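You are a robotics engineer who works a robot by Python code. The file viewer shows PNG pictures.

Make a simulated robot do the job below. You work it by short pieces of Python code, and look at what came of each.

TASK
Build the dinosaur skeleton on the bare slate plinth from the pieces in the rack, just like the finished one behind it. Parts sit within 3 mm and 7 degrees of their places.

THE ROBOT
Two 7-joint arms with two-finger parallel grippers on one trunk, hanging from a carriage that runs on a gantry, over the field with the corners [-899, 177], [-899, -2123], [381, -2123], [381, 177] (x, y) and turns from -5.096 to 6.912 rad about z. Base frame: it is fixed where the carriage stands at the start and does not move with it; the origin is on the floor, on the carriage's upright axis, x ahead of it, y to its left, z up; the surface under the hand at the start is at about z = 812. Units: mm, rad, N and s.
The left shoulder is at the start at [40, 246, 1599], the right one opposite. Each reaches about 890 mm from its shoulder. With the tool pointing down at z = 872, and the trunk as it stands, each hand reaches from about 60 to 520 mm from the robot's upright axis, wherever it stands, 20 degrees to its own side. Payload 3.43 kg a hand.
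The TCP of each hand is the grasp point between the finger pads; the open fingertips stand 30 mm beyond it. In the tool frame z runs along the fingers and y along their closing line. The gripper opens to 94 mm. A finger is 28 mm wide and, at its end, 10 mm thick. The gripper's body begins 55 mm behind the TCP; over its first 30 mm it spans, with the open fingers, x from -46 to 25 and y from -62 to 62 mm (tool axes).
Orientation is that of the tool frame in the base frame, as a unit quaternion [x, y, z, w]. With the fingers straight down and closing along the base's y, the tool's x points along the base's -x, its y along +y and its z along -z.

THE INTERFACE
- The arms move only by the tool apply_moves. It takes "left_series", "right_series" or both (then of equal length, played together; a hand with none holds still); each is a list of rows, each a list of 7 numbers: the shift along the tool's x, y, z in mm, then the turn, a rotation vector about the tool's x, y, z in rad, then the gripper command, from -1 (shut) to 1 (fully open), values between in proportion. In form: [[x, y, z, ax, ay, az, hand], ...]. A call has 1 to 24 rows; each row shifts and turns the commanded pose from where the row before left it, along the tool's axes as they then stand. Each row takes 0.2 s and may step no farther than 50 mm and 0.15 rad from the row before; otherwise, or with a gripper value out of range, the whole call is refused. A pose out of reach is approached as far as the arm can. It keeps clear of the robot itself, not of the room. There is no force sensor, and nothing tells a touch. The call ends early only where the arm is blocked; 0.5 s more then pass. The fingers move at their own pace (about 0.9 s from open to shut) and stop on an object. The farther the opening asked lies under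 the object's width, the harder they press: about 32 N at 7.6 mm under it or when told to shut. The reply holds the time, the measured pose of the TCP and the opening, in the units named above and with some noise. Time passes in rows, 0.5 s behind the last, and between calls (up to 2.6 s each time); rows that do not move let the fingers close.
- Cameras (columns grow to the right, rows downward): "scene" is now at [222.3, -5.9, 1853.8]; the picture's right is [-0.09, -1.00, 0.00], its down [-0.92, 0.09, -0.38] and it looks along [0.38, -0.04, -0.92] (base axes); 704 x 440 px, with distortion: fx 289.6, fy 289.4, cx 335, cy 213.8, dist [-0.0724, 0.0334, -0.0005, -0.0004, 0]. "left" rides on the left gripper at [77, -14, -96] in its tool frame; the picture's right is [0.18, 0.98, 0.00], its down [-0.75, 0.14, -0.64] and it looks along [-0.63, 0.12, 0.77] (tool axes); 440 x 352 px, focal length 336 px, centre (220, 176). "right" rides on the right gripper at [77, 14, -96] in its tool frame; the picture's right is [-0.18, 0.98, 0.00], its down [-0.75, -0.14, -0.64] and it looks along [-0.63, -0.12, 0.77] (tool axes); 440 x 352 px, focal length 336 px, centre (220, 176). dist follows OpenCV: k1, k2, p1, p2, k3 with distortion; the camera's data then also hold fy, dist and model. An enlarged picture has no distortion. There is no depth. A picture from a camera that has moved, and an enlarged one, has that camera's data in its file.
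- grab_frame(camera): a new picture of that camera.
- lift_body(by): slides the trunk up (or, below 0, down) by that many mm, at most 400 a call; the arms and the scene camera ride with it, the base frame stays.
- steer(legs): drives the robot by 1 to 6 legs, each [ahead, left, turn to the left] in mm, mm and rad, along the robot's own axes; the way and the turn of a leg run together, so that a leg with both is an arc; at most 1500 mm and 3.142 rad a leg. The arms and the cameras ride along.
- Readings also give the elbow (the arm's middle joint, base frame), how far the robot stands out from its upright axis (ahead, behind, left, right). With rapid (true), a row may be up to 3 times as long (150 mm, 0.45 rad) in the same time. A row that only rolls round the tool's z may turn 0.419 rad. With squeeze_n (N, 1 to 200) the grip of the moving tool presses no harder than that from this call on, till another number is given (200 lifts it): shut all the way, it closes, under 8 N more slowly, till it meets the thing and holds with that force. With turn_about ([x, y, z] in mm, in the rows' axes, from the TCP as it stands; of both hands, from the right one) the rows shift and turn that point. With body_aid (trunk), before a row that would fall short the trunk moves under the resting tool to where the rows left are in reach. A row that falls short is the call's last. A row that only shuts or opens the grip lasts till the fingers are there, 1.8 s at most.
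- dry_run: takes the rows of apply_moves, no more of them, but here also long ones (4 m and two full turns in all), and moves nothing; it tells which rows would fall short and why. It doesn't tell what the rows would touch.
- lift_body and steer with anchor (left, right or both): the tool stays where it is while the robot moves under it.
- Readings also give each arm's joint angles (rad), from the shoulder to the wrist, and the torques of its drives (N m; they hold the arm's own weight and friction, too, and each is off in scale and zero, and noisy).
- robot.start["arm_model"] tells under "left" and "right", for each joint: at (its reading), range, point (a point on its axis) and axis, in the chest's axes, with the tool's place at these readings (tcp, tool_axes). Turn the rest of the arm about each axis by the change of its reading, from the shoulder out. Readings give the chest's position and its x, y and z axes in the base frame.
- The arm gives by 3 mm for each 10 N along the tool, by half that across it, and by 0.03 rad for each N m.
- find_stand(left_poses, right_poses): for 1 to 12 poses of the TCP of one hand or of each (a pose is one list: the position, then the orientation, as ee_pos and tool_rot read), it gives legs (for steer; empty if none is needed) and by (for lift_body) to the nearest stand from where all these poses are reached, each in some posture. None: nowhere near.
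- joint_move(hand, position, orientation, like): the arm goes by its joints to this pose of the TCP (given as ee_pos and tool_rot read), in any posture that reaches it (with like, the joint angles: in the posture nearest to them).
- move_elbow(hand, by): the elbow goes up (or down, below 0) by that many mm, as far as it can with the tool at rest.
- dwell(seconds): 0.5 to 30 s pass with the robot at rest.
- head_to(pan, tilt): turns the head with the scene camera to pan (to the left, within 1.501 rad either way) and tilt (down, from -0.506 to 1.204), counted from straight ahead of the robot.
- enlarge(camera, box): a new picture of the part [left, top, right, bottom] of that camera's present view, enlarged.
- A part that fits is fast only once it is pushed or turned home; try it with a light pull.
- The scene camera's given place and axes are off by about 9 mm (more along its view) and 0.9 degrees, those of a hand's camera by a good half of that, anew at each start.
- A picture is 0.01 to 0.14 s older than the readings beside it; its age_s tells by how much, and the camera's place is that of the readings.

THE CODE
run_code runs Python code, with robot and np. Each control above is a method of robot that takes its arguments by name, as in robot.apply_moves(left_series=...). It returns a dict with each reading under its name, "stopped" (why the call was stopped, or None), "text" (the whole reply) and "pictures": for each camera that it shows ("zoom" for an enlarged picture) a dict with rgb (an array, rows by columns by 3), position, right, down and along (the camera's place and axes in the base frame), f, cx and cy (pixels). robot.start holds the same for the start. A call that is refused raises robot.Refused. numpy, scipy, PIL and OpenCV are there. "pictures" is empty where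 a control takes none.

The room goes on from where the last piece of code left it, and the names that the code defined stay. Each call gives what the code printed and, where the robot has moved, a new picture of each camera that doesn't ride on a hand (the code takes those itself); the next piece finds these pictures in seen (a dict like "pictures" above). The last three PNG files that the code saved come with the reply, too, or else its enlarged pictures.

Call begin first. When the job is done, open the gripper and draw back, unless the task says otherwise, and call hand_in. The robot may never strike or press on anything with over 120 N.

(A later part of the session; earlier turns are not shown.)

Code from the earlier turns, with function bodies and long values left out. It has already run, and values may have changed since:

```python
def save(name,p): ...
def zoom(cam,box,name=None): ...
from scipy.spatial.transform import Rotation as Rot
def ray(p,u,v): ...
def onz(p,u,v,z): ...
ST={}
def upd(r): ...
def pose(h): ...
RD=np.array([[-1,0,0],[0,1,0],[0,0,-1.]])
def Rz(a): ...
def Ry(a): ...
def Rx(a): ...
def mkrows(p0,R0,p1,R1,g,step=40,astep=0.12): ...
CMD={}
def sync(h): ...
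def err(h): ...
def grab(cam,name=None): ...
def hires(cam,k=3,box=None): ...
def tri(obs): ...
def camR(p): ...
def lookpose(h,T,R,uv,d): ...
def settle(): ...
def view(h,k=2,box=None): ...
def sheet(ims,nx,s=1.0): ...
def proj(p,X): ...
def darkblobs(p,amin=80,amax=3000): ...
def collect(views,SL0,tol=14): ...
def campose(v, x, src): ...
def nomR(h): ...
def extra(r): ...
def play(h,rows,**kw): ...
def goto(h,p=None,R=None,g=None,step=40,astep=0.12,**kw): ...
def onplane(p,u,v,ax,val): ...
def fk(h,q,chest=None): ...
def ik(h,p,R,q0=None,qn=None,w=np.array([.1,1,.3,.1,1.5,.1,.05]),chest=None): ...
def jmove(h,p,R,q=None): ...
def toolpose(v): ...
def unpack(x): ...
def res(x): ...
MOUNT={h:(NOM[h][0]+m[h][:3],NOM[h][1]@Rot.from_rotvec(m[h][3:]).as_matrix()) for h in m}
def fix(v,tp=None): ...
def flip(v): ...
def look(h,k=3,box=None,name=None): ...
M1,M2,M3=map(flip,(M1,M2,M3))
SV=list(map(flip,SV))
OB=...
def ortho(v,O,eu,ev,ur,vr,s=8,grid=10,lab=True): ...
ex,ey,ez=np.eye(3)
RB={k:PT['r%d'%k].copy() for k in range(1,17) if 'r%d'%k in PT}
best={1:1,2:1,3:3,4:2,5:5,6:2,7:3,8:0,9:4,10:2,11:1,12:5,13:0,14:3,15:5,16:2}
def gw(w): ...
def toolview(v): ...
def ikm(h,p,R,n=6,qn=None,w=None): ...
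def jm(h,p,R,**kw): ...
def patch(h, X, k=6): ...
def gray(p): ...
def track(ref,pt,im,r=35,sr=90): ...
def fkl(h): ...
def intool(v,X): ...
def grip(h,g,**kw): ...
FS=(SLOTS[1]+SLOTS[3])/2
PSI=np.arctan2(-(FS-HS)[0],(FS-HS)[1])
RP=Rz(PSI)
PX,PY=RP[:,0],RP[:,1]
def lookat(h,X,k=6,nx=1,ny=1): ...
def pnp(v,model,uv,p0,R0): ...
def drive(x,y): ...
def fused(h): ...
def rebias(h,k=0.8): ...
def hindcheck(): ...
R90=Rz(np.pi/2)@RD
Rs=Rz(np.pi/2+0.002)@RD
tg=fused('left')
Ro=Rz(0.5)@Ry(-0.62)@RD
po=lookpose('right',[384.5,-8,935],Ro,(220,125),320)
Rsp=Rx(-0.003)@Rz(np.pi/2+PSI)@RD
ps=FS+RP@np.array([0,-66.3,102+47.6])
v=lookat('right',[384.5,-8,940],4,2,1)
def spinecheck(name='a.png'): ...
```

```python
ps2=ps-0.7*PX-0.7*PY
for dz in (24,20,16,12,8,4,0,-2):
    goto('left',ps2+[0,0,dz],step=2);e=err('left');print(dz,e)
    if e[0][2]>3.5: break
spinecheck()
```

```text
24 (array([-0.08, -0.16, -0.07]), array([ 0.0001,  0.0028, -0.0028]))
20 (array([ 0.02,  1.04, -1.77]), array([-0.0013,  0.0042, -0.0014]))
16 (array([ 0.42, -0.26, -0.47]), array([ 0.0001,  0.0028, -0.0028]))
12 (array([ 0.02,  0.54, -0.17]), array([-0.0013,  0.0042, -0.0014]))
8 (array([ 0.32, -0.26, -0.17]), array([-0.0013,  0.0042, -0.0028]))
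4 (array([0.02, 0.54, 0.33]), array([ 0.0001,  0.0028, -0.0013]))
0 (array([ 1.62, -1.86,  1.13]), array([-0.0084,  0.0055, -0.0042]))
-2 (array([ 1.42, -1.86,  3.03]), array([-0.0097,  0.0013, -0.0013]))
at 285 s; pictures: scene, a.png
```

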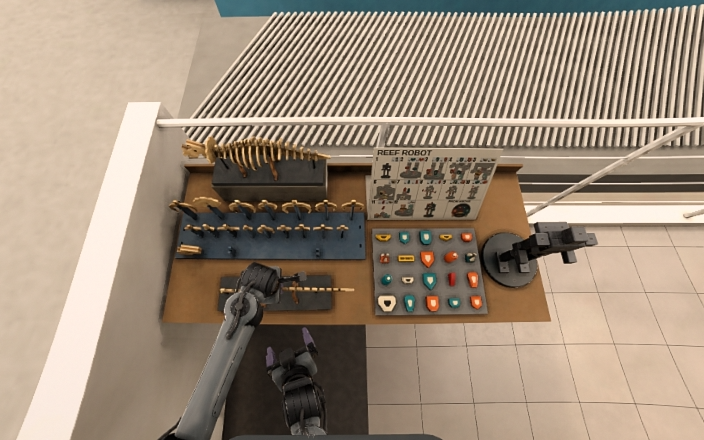

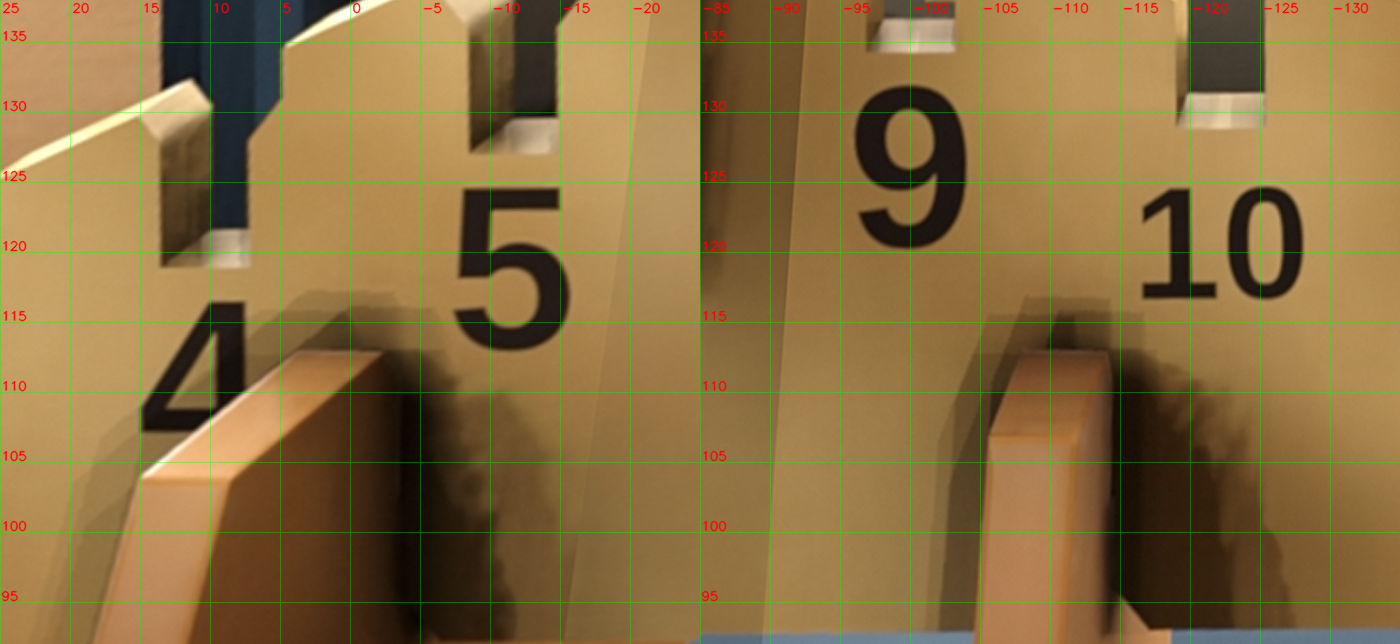

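```python
goto('left',ps2+[0,0,0.5],step=2)
grip('left',gw(30));goto('left',ps2+[0,0,70],step=12)
goto('left',[450,120,1080],RD,g=1)
spinecheck('b.png')
v=look('right',3,[0,0,440,235],'a.png')
```

```text
at 292 s; pictures: scene, b.png, a.png
```

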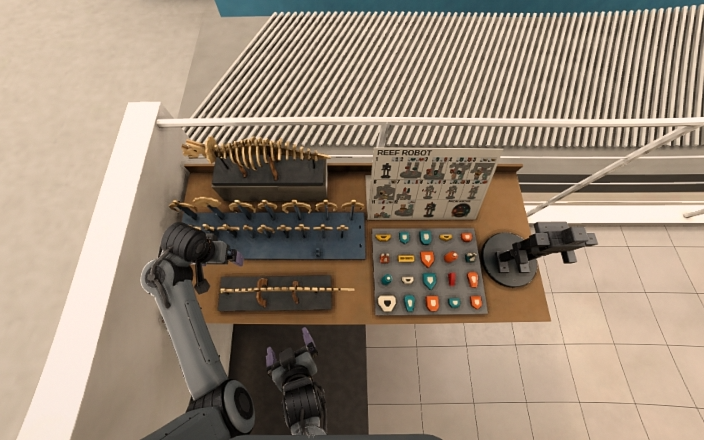

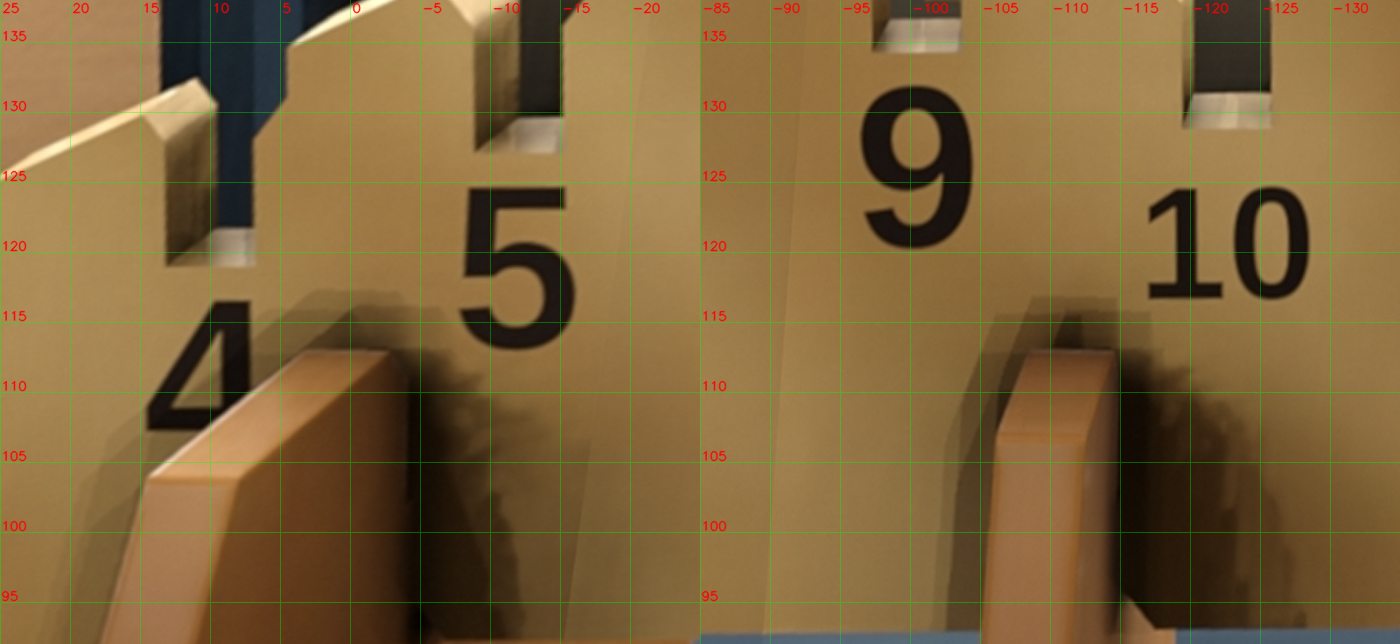

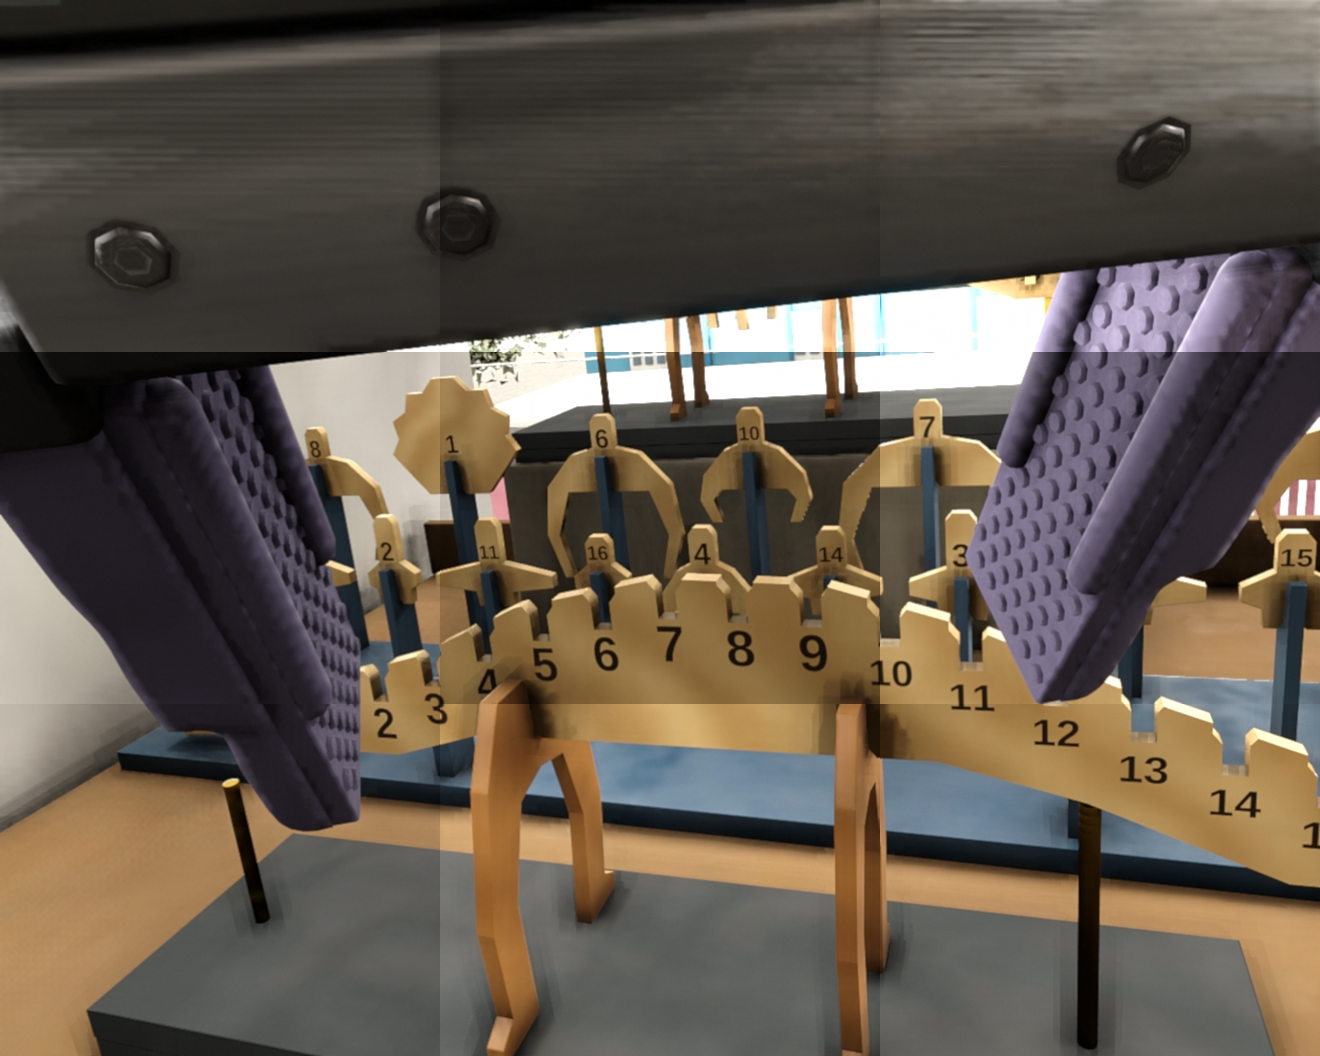

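```python
def toP(X): return RP.T@(np.array(X)-FS)
A=toP(onz(v,262,918,821.6));B=toP(onz(v,1087,1043,821.6));print('bare posts',A.round(1),B.round(1))
def onPx(v,u,w,x=0):
    o,d=ray(v,u,w);t=((FS-o)@PX+x)/(d@PX);return toP(o+t*d)
print('short post top',onPx(v,232,784).round(1),'tall top',onPx(v,1090,803,-3).round(1))
print('model head post base',tri([(M1,(844,1004)),(M2,(274,843))]))
print('model tail post base',tri([(M2,(1658,999)),(M3,(1032,880))]))
X=tri([(M2,(1658,999)),(M3,(1032,880))])[0];zt=X[2]
print('model head post top',onplane(M1,885,627,0,X[0]-3),'tail post top',onplane(M3,1066,629,0,X[0]-3))
print('front leg toe',onz(M2,519,994,zt),'far heel',onz(M2,590,827,zt),' hind leg toe',onz(M3,346,965,zt),'far heel',onz(M3,474,753,zt))
```

```text
bare posts [ -0.1 134.1   0. ] [  -0.8 -176.1    0. ]
short post top [  0.  133.3  61.2] tall top [  -3.  -176.    83.5]
model head post base (array([799.855 , 186.8589, 952.3403]), [0.1, 0.1])
model tail post base (array([ 800.175 , -121.5263,  952.1713]), [0.5, 0.5])
model head post top [ 797.175   187.2287 1034.5075] tail post top [ 797.175  -120.2145 1014.2412]
front leg toe [764.2257 120.6515 952.1713] far heel [818.4984 120.3025 952.1713]  hind leg toe [751.649   10.5465 952.1713] far heel [823.2449  10.4772 952.1713]
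at 292 s; pictures: none, as the robot has not moved
```

```python
Rsp=Rz(np.pi/2+PSI)@RD
r=jm('left',[ps[0],ps[1]-2,1070],Rsp)
goto('left',ps+[0,-2,50],g=gw(30),step=10);print(err('left'))
goto('left',ps+[0,-2,0.5],step=8);print(err('left'))
w=look('left',4,[110,0,330,176],'a.png')
```

```text
ik [-0.33  0.11 -0.29  1.98  0.14 -1.63  1.76] 0.0 elbow [  37.   78. 1269.]
(array([-0.16, -0.08,  0.2 ]), array([ 0.0014, -0.0014,  0.0015])) [-0.332, 0.11, -0.283, 1.979, 0.089, -1.63, 1.801]
(array([-0.46,  1.02, -1.67]), array([ 0.0014, -0.0014,  0.0015]))
(array([-0.06, -0.08, -1.17]), array([ 0.0014, -0.0014,  0.0015]))
at 298 s; pictures: scene, a.png
```

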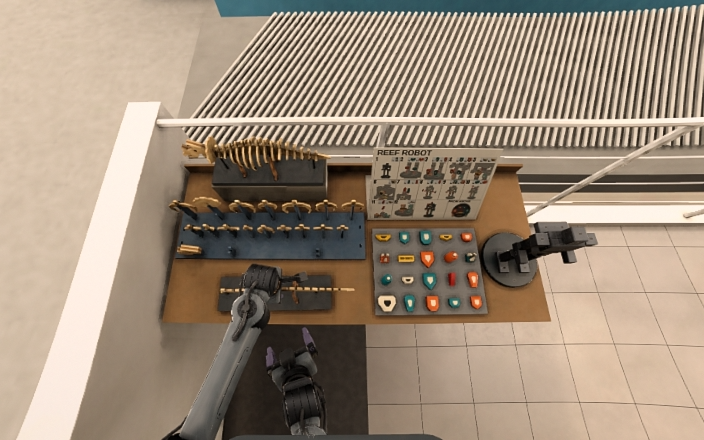

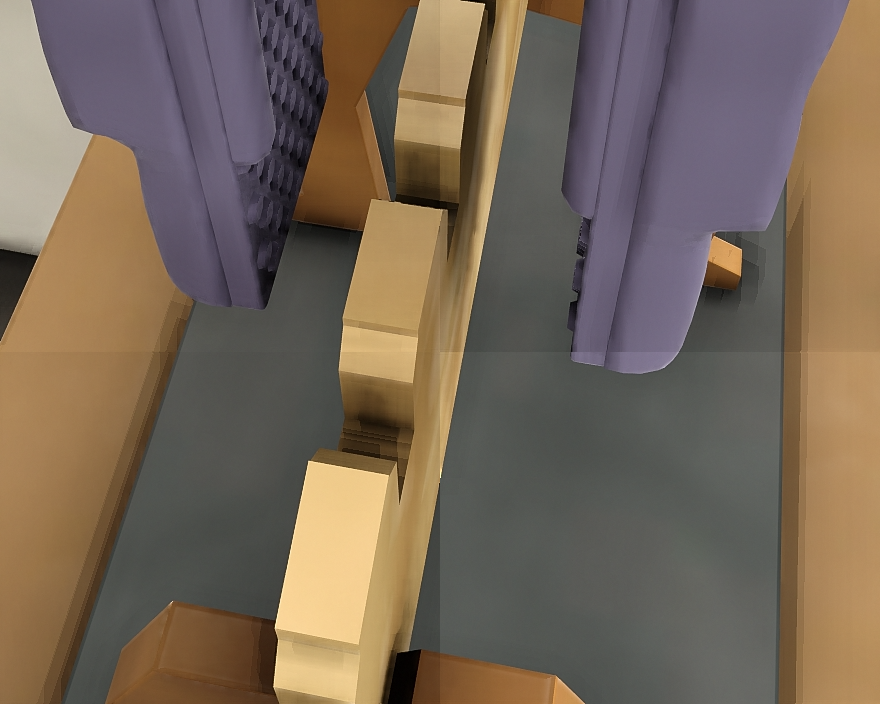

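```python
A,B=onz(w,343,320,968.5),onz(w,419,329,968.5);c=intool(w,(A+B)/2);print(c.round(2),toP((A+B)/2).round(2),toP(w['tool'][0]).round(2))
pq=ps+[0,-2,0.5]-PX*c[1]*0.8
goto('left',pq);print(grip('left',-1));print(err('left'));tg=fused('left');print(toP(tg[0]))
def legcheck():
    v=lookat('right',[384.5,-8,900],3,2,2)
    a=ortho(v,FS-3*PX,PY,ez,(25,-135),(138,88),5,10);b=ortho(v,FS-42*PX,PY,ez,(25,-135),(16,-6),5,10)
    return np.vstack([a,b])
ims=[legcheck()]
goto('left',pq+[0,0,5],step=1);print(err('left'));ims.append(legcheck())
save('a.png',sheet(ims,2))
```

```text
[26.91  0.08  1.61] [  0.24 -95.12 146.93] [  0.28 -68.21 148.6 ]
5.6
(array([-0.  , -0.28, -0.97]), array([ 0.0014, -0.0014,  0.0015]))
[  0.2766 -68.2842 148.58  ]
(array([-0.  , -1.88, -1.47]), array([ 0.0043, -0.0014,  0.0015]))
at 302 s; pictures: scene, a.png
```

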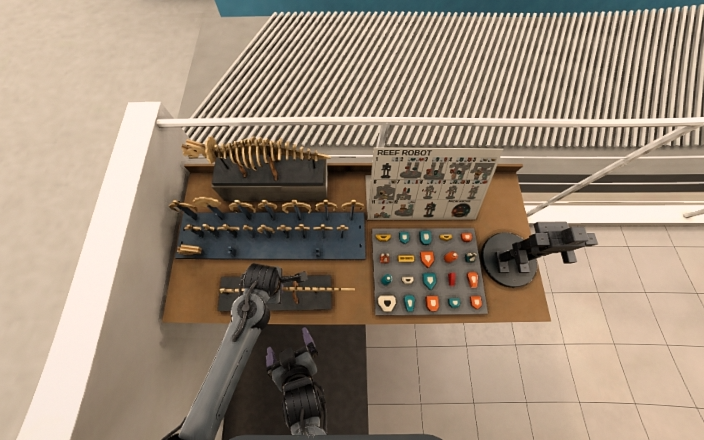

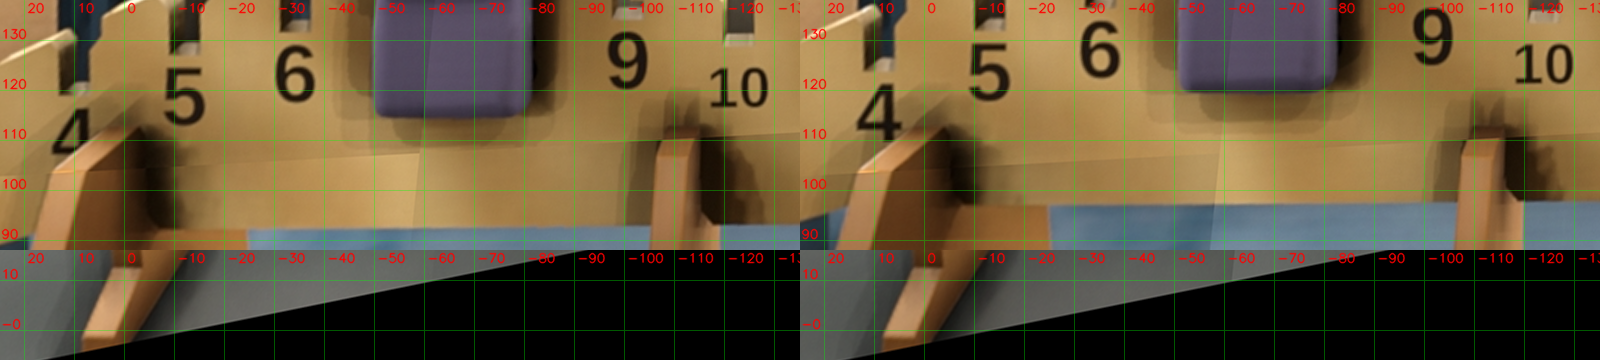

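```python
def legtop():
    v=lookat('right',[384.5,-8,935],4,2,1)
    return ortho(v,FS-3*PX,PY,ez,(25,-135),(130,95),5,10)
ims=[]
goto('left',pq+[0,2,11],step=1);print(err('left'));ims.append(legtop())
save('a.png',sheet(ims,2))
```

```text
(array([-0.5 ,  0.52, -0.67]), array([ 0.0014, -0.0014,  0.0015]))
at 304 s; pictures: scene, a.png
```

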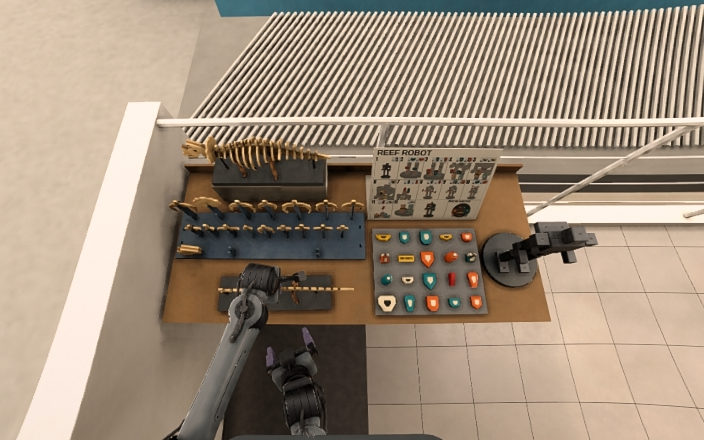

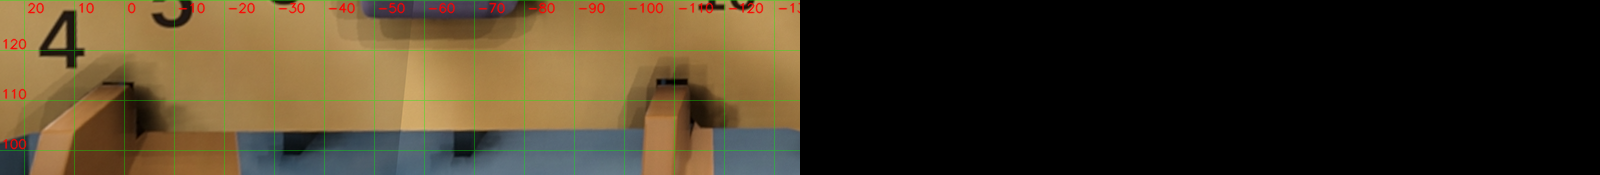

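```python
ims=[]
goto('left',pq+[0,2,18],step=1);print(err('left'));ims.append(legtop())
goto('left',pq+[0,2,26],step=1);print(err('left'));ims.append(legtop())
save('a.png',sheet(ims,2))
```

```text
(array([-0.2 ,  0.32, -0.97]), array([ 0.0014, -0.0014,  0.0015]))
(array([-1.  ,  0.32, -0.07]), array([ 0.0014, -0.0014,  0.0015]))
at 309 s; pictures: scene, a.png
```

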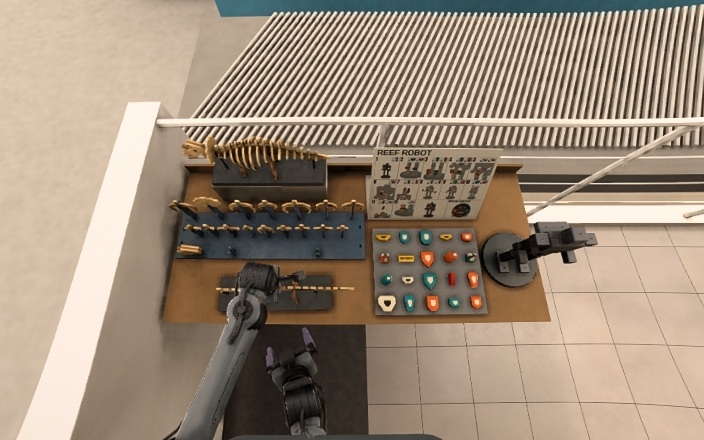

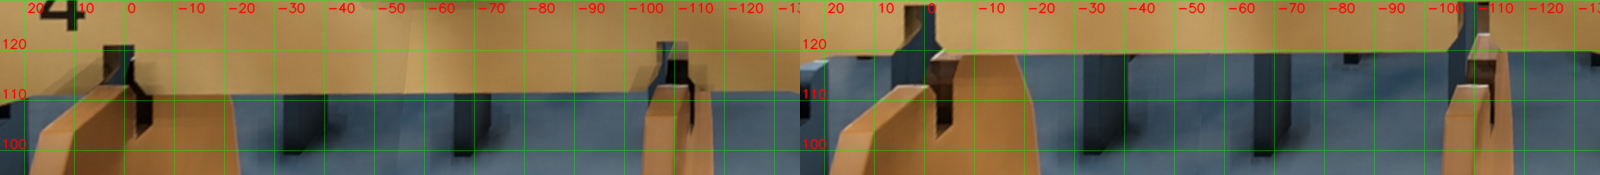

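```python
goto('left',[390,-10,1048],step=12)
qo=list(ST['right_joint angles']);r=goto('right',[250,-400,1040]);print(ST['right_joint angles'])
rows=mkrows(CMD['left'][0],CMD['left'][1],CMD['left'][0],RD,-1,astep=0.1)+mkrows(CMD['left'][0],RD,CMD['left'][0],Rz(-np.pi/2+PSI)@RD,-1,astep=0.1)
print(len(rows),robot.dry_run(left_series=mkrows(CMD['left'][0],CMD['left'][1],CMD['left'][0],RD,-1,astep=0.4)+mkrows(CMD['left'][0],RD,CMD['left'][0],Rz(-np.pi/2+PSI)@RD,-1,astep=0.4))['text'])
r=goto('left',None,RD,astep=0.09);print(err('left'),ST['left_joint angles'])
```

```text
[-0.654, 0.916, -0.789, 2.084, 0.382, -0.469, 0.363]
32 every row is in reach
(array([ 0.8, -0.4, -1.5]), array([ 0.002, -0.002, -0.002])) [-0.311, 0.024, -0.072, 1.887, -0.56, -1.573, 0.628]
at 316 s; pictures: scene
```

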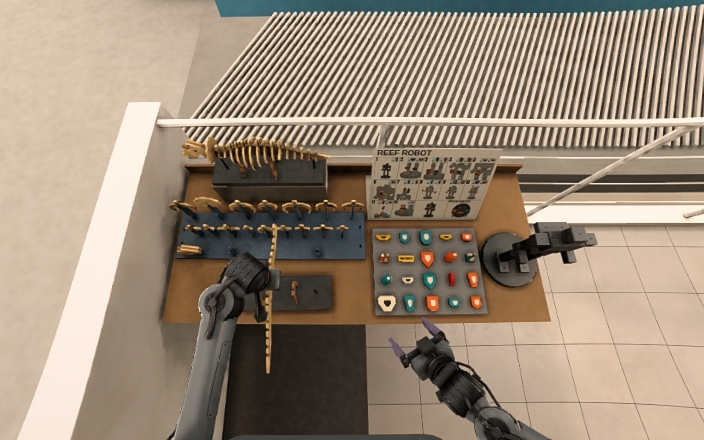

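```python
Rsp=Rx(-0.003)@Rz(-np.pi/2+PSI)@RD
r=goto('left',None,Rsp,astep=0.09);print(err('left'),ST['left_joint angles'])
ps=FS+RP@np.array([0,-43.5,148.3])
goto('left',ps+[0,0,60],step=15)
goto('right',po,Ro);print(err('right'),ST['right_joint angles'])
goto('left',ps+[0,0,40],step=10);print(rebias('left',0.4))
goto('left',ps+[0,0,26],Rsp,step=4);print(err('left'),ST['left_joint angles'],toP(fused('left')[0]))
spinecheck()
```

```text
(array([0.2, 0. , 0.5]), array([-0.0013,  0.0014, -0.0013])) [-0.222, -0.066, 0.093, 1.812, -1.215, -1.614, -0.447]
(array([ 1.5 ,  1.08, -1.1 ]), array([-0.0068,  0.0015,  0.0031])) [-0.492, -0.016, -1.141, 1.583, 0.841, -0.51, -0.291]
(array([-0.6 ,  0.22, -0.57]), array([0.0017, 0.0013, 0.0002]))
(array([ 0.02, -0.17, -0.27]), array([0.0016, 0.0014, 0.0015])) [-0.194, 0.229, -0.173, 1.682, -1.007, -1.346, -0.344] [  0.1804 -43.107  174.2948]
at 327 s; pictures: scene, a.png
```

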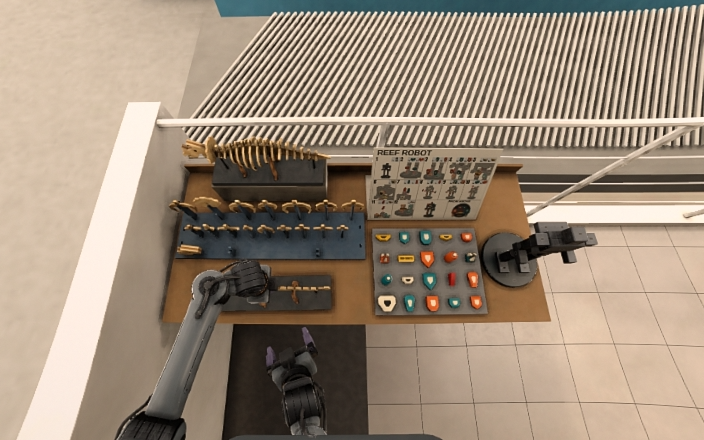

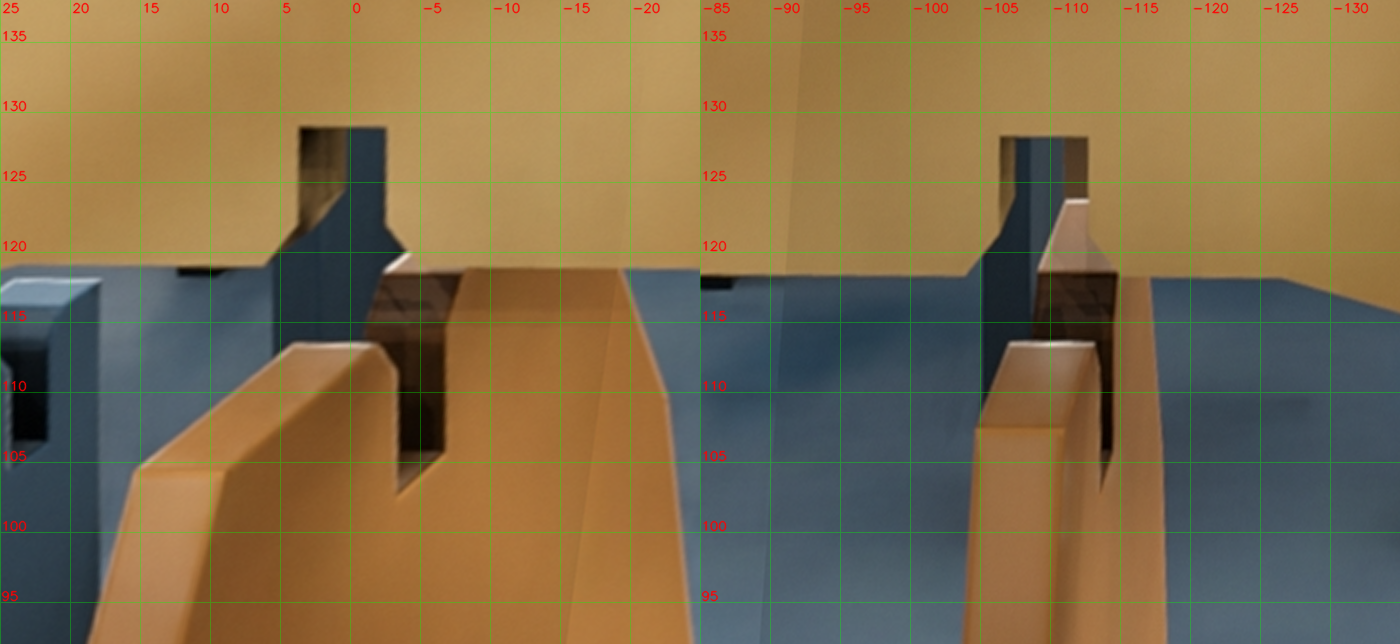

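```python
ps2=ps-0.7*PY;Rsp=Rx(-0.008)@Rz(-np.pi/2+PSI)@RD
for dz in (23,19,15,11,7,3,0,-2.5):
    goto('left',ps2+[0,0,dz],Rsp,step=2);e=err('left');print(dz,e)
    if e[0][2]>3.5: break
goto('left',ps2+[0,0,0],step=2)
spinecheck()
```

```text
23 (array([1.5 , 1.23, 1.53]), array([-0.0033,  0.0027,  0.0015]))
19 (array([-0.5 ,  0.83, -1.57]), array([-0.0033,  0.0027,  0.0015]))
15 (array([ 1.7 ,  0.63, -0.47]), array([-0.0033,  0.0027,  0.0015]))
11 (array([ 0.6 , -0.27, -0.67]), array([-0.0033,  0.0027,  0.0015]))
7 (array([ 1.2 , -0.17, -0.67]), array([-0.0033,  0.0027,  0.0015]))
3 (array([ 0.8 , -0.27, -0.07]), array([-0.0033,  0.0027,  0.0015]))
0 (array([ 0.5 , -1.37,  0.13]), array([-0.0033,  0.0027,  0.0015]))
-2.5 (array([ 0.5 , -1.27,  2.13]), array([-0.0019,  0.0013,  0.0015]))
at 334 s; pictures: scene, a.png
```

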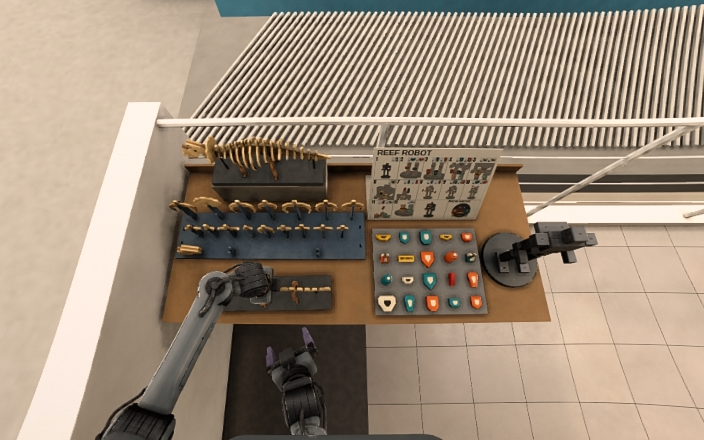

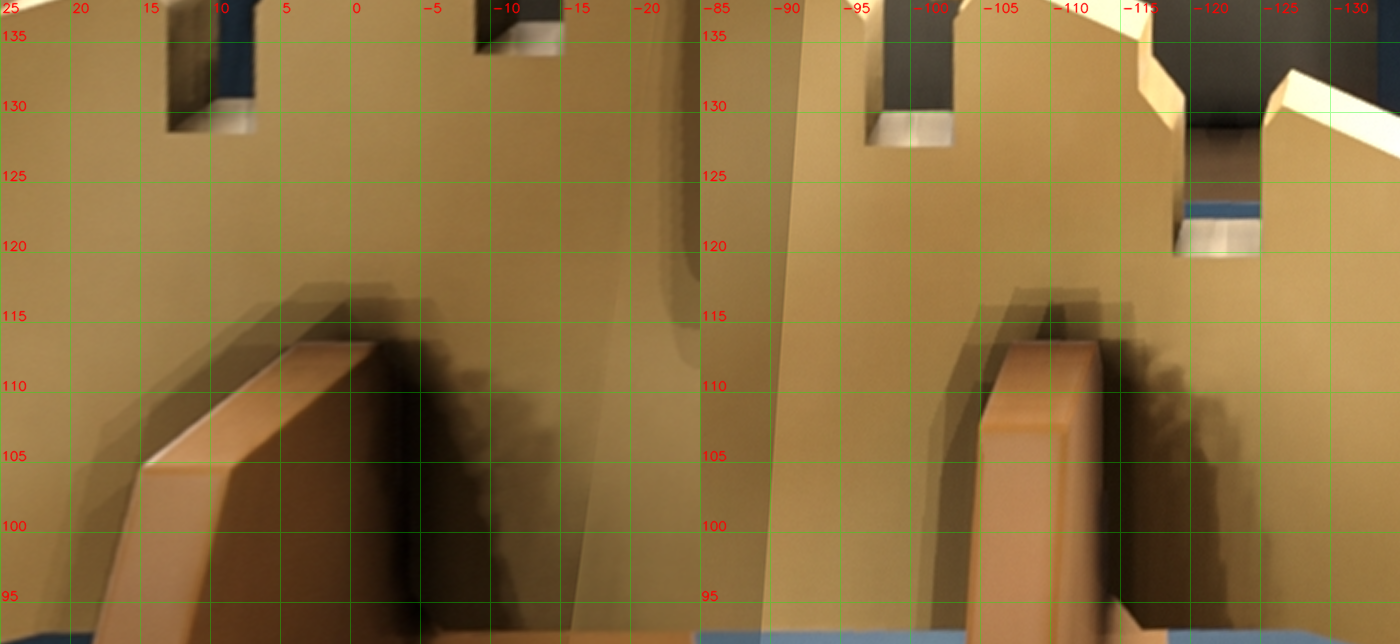

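```python
grip('left',gw(30));goto('left',ps2+[0,0,80],step=12)
r=jm('left',[450,130,1090],RD);grip('left',1)
W1=look('right',4,[0,0,440,264])
Ro2=Rz(0.0)@Ry(-0.62)@RD
goto('right',lookpose('right',[386,-110,915],Ro2,(220,125),320),Ro2);W2=look('right',4,[0,0,440,264])
Ro3=Rz(0.6)@Ry(-0.62)@RD
goto('right',lookpose('right',[381,140,905],Ro3,(220,125),400),Ro3);W3=look('right',4,[0,0,440,264]);print(ST['right_joint angles'])
save('a.png',np.vstack([ortho(W3,FS-3*PX,PY,ez,(200,-20),(155,50),7,10),ortho(W2,FS-3*PX,PY,ez,(-30,-250),(155,50),7,10)]))
```

```text
ik [-0.15  0.02  0.14  1.86  0.25 -1.72 -0.4 ] 0.0 elbow [  97.   59. 1260.]
(array([ 0.1,  0.6, -0.6]), array([0.   , 0.   , 0.006])) [-0.152, 0.003, 0.164, 1.862, 0.201, -1.716, -0.361]
!! right None ["right hand out of reach, approached as far as the arm can: row 5 (row 5: the arm would meet the robot's body; short by 7.0 mm and 0.035 rad)"]
resync right (array([ 1.91, -7.29, -0.67]), array([-0.0029, -0.0027, -0.0374]))
[-0.155, -0.15, -1.723, 1.243, 1.084, -0.764, 0.124]
at 346 s; pictures: scene, a.png
```

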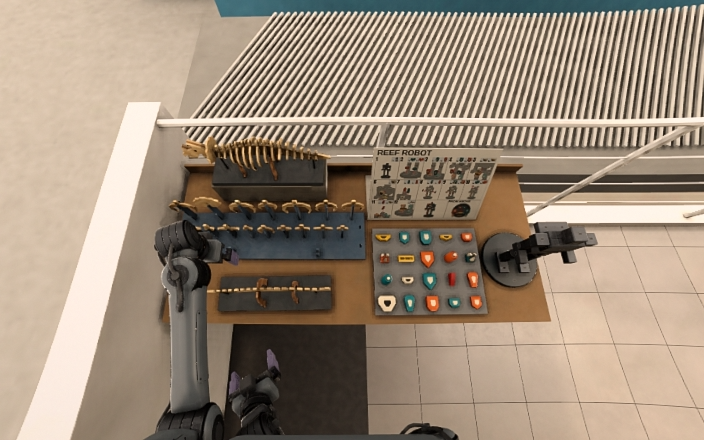

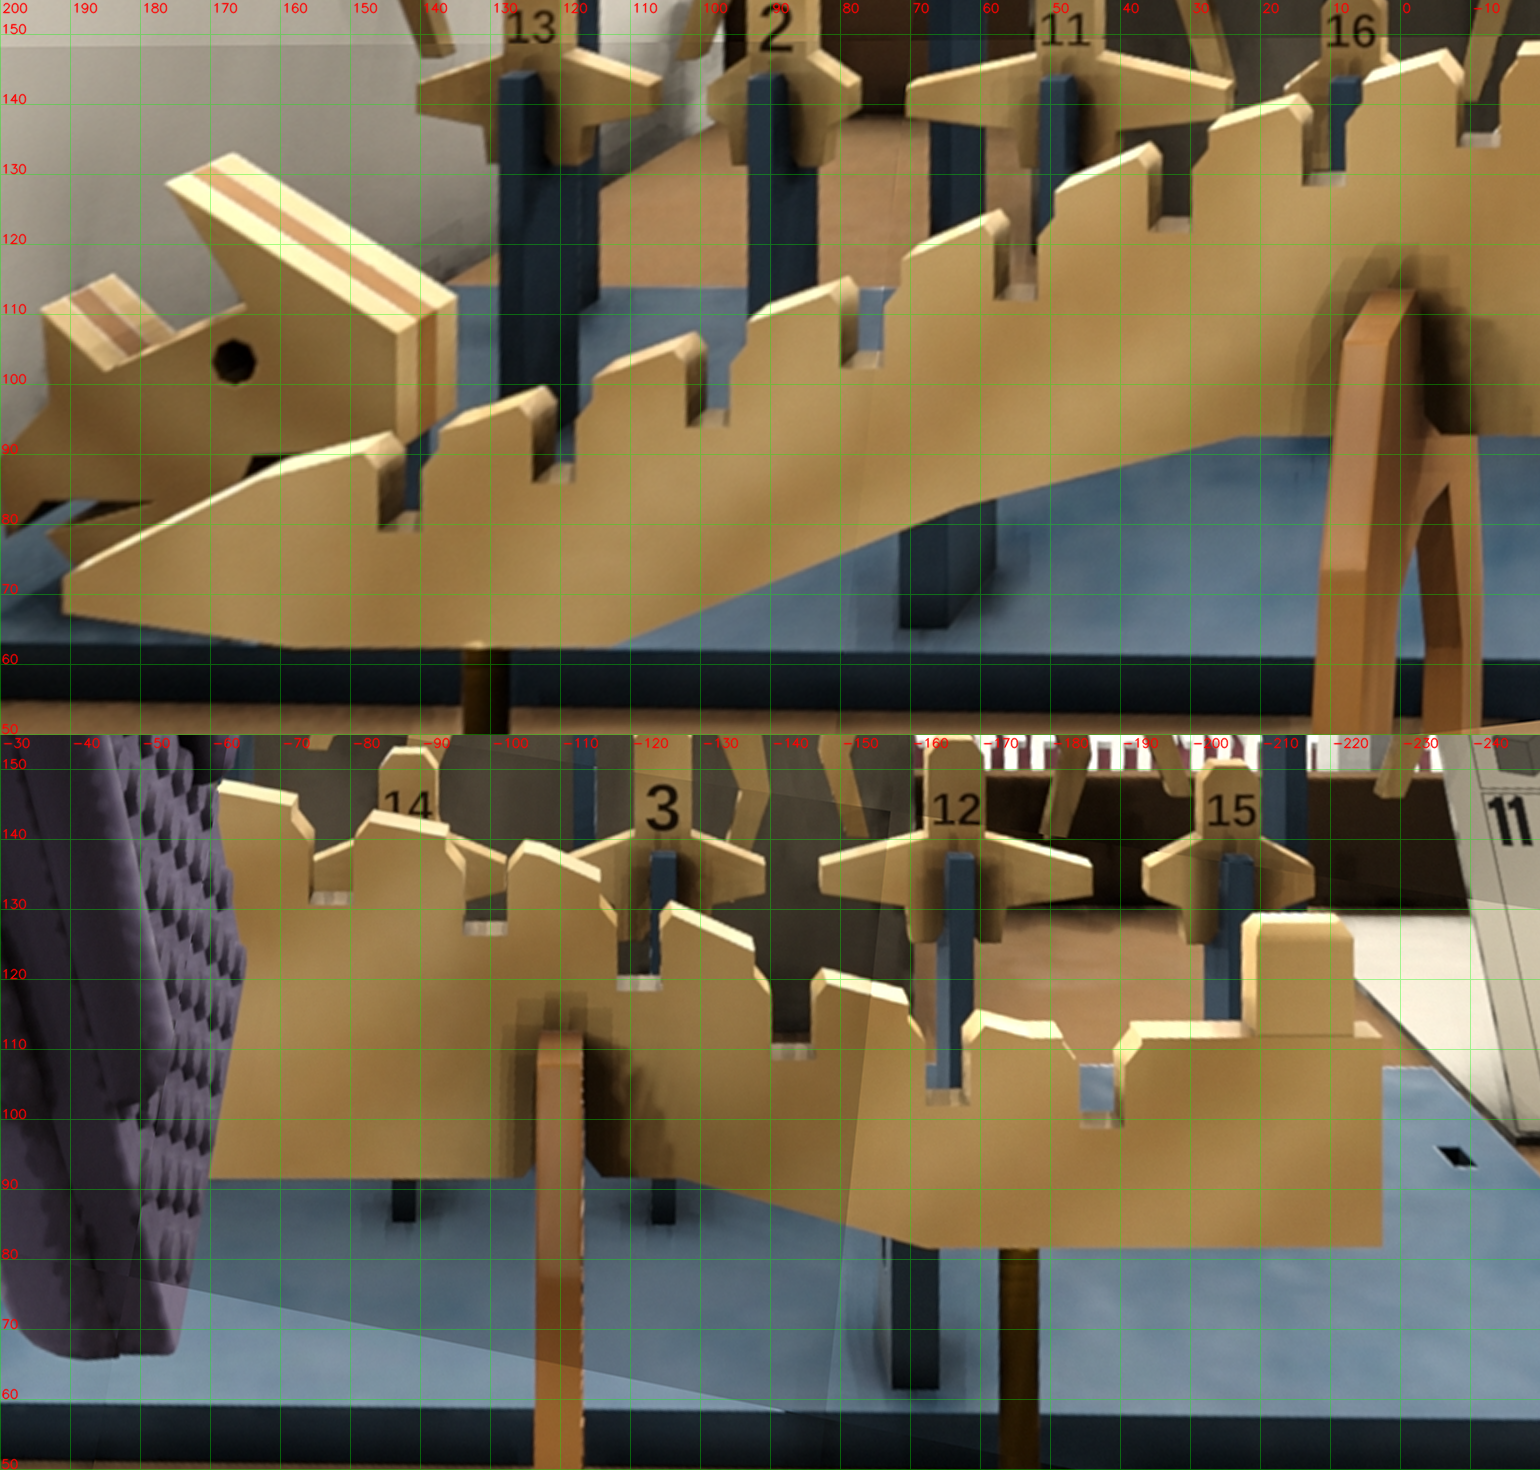

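```python
goto('right',[200,-150,1060],Ro);goto('right',[300,-380,1080],Rz(0.2)@Ry(-0.3)@RD)
PARK={'right':([560,-330,1150],Ry(-0.35)@RD),'left':([560,380,1170],Ry(-0.4)@RD)}
r=jm('right',[450,-450,1140],Ry(-0.35)@RD)
goto('left',[450,60,1100])
drive(185,20)
YK={k:-187.2+22*(k-1) for k in range(1,17)}
FL=dict(zip(range(1,17),[99,102.3,109,119,127,131.2,135.2,134.3,133.4,128,121.3,111.7,102,93.6,85.8,78.8]))
TOP=dict(zip(range(1,17),[62,42,42,34.5,34.5,34.5,34.5,34.5,34.5,34.5,40,38,36,34,32,30]))
RF={k:(890.3 if RB[k][0]<620 else 940.3) for k in RB}
RY={k:float(onplane(SV[best[k]],*OB[best[k]]['r%d'%k],0,RB[k][0])[1]) for k in RB}
def frompl(x,y,z): return FS+RP@np.array([x,y,z],float)
def park(h): return jm(h,*PARK[h])
park('right');print(RY)
```

```text
ik [-0.38 -0.03  0.03  2.17  0.06 -1.44 -0.09] 0.01 elbow [  26. -433. 1272.]
(array([0.4, 0.4, 0.6]), array([ 0.0003,  0.0003, -0.002 ])) [-0.375, -0.033, 0.061, 2.162, -0.093, -1.436, 0.031]
chest [186.2, 17.6, 1598.7] [1.0, 0.0033, 0.0] L [557.7, 273.3, 1099.6] R [556.8, -237.2, 1139.1]
ik [-0.2  -0.27  0.38  2.13  0.35 -1.52 -0.81] 0.02 elbow [ 190. -150. 1270.]
Traceback (most recent call last):
  File "code84", line 14, in <module>
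    park('right');print(RY)
    ~~~~^^^^^^^^^
  File "code84", line 13, in park
    def park(h): return jm(h,*PARK[h])
                        ~~^^^^^^^^^^^^
  File "code38", line 13, in jm
    return jmove(h,p,R,q)
  File "code18", line 13, in jmove
    r=upd(robot.joint_move(hand=h,position=list(map(float,p)),orientation=list(map(float,Rot.from_matrix(R).as_quat())),like=list(map(float,q))))
          ~~~~~~~~~~~~~~~~^^^^^^^^^^^^^^^^^^^^^^^^^^^^^^^^^^^^^^^^^^^^^^^^^^^^^^^^^^^^^^^^^^^^^^^^^^^^^^^^^^^^^^^^^^^^^^^^^^^^^^^^^^^^^^^^^^^^^^
Refused: it found no way there; nothing moved
at 355 s; pictures: scene
```

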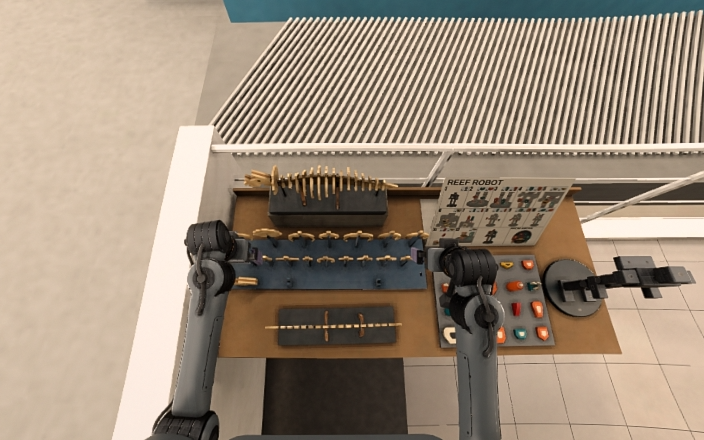

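```python
QP=np.array([-0.2,0.15,0.12,2.05,0,-1.45,0.0])
for h in('left','right'):
    p,R,pts=fk(h,QP);PARK[h]=(p,R);print(h,p.round(0),R[:,2].round(2),np.round(pts[3:6]))
def park(h): return jmove(h,*fk(h,QP)[:2],QP)
park('right');print(RY)
```

```text
left [ 617.  375. 1168.] [ 0.39  0.19 -0.9 ] [[ 189.  318. 1265.]
 [ 469.  335. 1317.]
 [ 543.  338. 1339.]]
right [ 620. -336. 1168.] [ 0.39 -0.19 -0.9 ] [[ 191. -283. 1265.]
 [ 471. -298. 1317.]
 [ 546. -301. 1339.]]
(array([-0.53,  1.  , -0.6 ]), array([ 0.0024, -0.0017, -0.0028])) [-0.201, 0.147, 0.134, 2.051, -0.059, -1.45, 0.047]
{1: 236.85751074184213, 2: 248.09892164078676, 3: -80.68954583118197, 5: -163.6194575678083, 6: 131.59193631237014, 7: -59.859984108261365, 9: -254.61065455075155, 10: 39.64591565824358, 11: 178.87038222389015, 12: -152.672012355579, 14: -17.86007300798611, 15: -219.08623570739212, 16: 110.45937709194538, 8: 344.2482388075257, 13: 307.0188301023725, 4: 50.59816101988155}
at 357 s; pictures: scene
```

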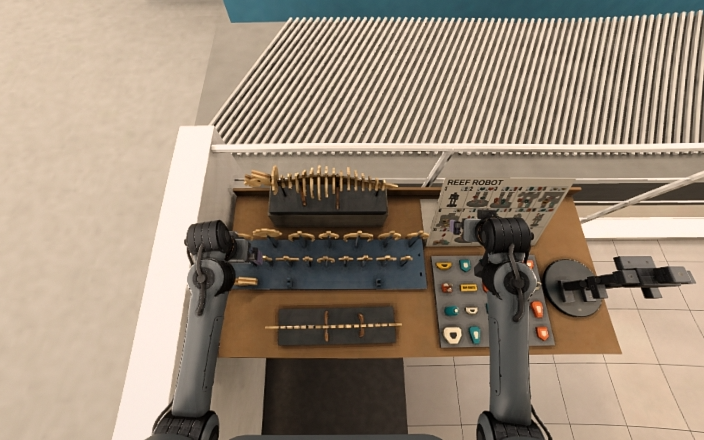

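```python
r=jm('left',[600,237,1090],RD)
goto('left',[610,237,1030],RD,g=1);print(err('left'))
F1=lookat('left',[663,237,965],4,2,2)
save('a.png',ortho(F1,[663,237,940.3],ey,ez,(55,-55),(70,-20),8,5))
```

```text
ik [-0.05  0.03 -0.13  1.77  0.18 -1.72 -0.05] 0.0 elbow [ 241.  271. 1259.]
(array([0. , 0.3, 0. ]), array([0., 0., 0.])) [-0.045, 0.042, -0.15, 1.766, 0.234, -1.717, -0.086]
(array([ 1.3,  0. , -0.1]), array([ 0.   ,  0.002, -0.002]))
at 360 s; pictures: scene, a.png
```

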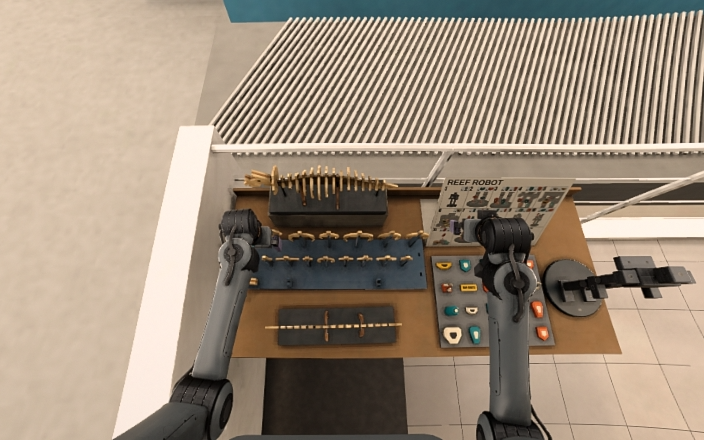

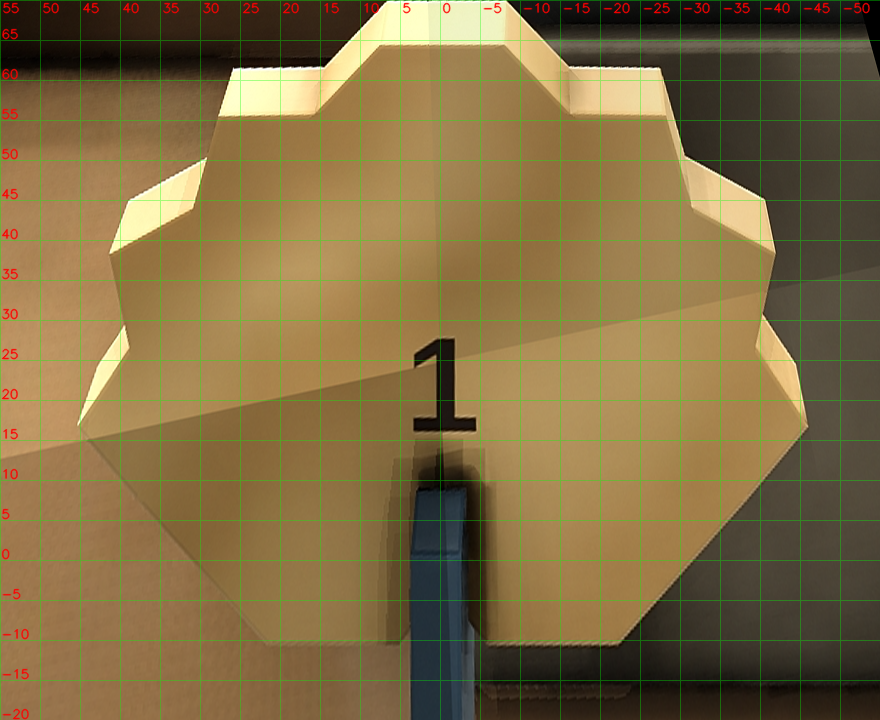

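```python
goto('left',[620,237,1075]);r=jm('left',[650,236.7,1085],R90)
goto('left',[667.3,236.7,1050],R90,g=gw(28),step=15);goto('left',[667.3,236.7,1008.3],step=10);print(err('left'))
w=look('left',4,[110,0,330,176],'a.png')
```

```text
ik [ 0.1   0.   -0.1   1.59  0.11 -1.69  1.55] 0.0 elbow [ 289.  262. 1264.]
(array([ 1.4, -0.2,  0.7]), array([-0.    , -0.0028,  0.    ])) [0.098, 0.012, -0.124, 1.59, 0.192, -1.686, 1.499]
(array([-0.7,  0.3, -0.8]), array([0.0014, 0.0042, 0.0014]))
at 366 s; pictures: scene, a.png
```

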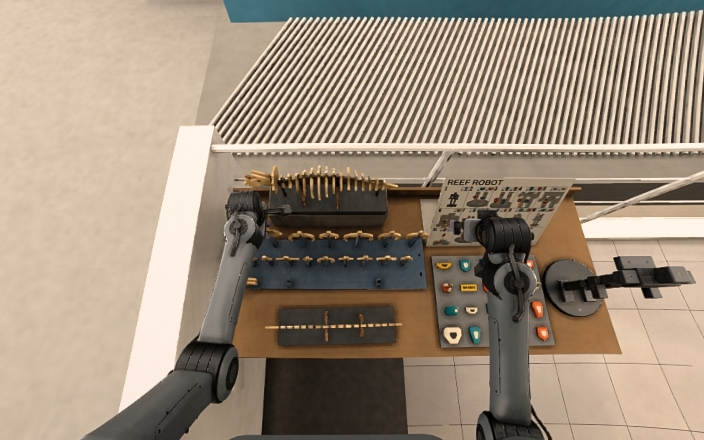

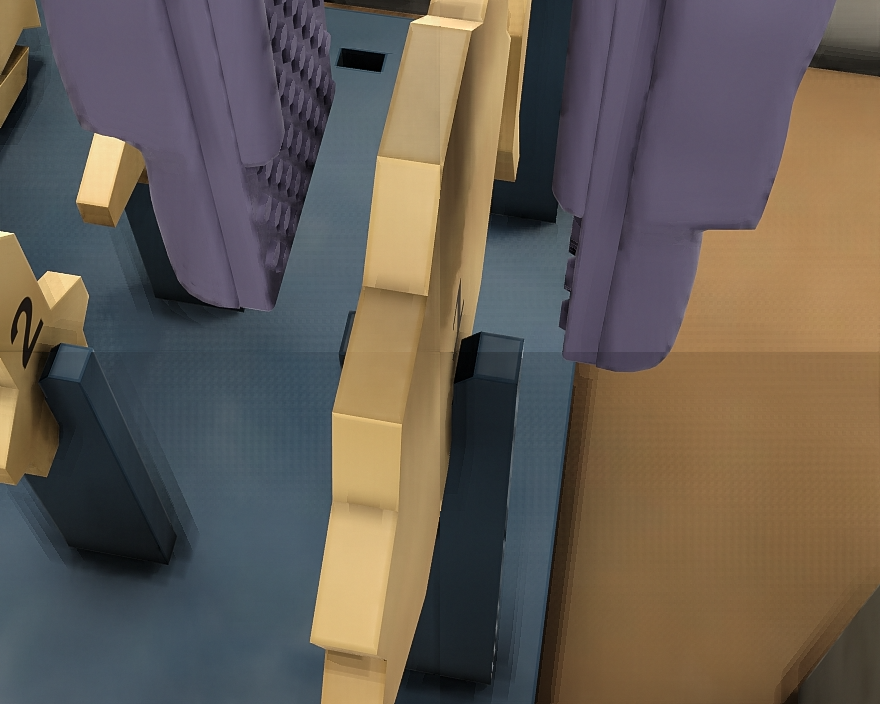

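```python
for a_,b_,z in[((378,156),(441,165),1003),((411,23),(471,31),1003),((332,412),(402,423),994.4)]:
    A,B=onz(w,*a_,z),onz(w,*b_,z);print(((A+B)/2).round(1),intool(w,(A+B)/2).round(1))
c=intool(w,(onz(w,378,156,1003)+onz(w,441,165,1003))/2)
pq=np.array([667.3-c[1]*0.8,236.7,1008.3]);goto('left',pq)
print(grip('left',-1),err('left'));tg=fused('left');print(tg[0],Rot.from_matrix(tg[1]@R90.T).as_rotvec())
w0=look('left',4,[110,0,330,176])
goto('left',pq+[0,0,8],step=2);goto('left',pq+[0,0,30],step=4);print(err('left'),ST['left_width'])
w1=look('left',4,[110,0,330,176]);save('a.png',sheet([w0['rgb'],w1['rgb']],2,0.6))
```

```text
[ 665.6  228.5 1003. ] [9.2 1.3 5.1]
[ 665.7  244.  1003. ] [-6.3  1.2  5.2]
[665.8 208.2 994.4] [29.6  1.2 13.7]
5.0 (array([0.14, 0.5 , 0.3 ]), array([0.0014, 0.0042, 0.0014]))
[ 666.5078  237.002  1008.4238] [0.0001 0.0024 0.0001]
(array([ 0.04, -0.2 ,  1.2 ]), array([0.    , 0.0028, 0.0014])) 4.9
at 372 s; pictures: scene, a.png
```

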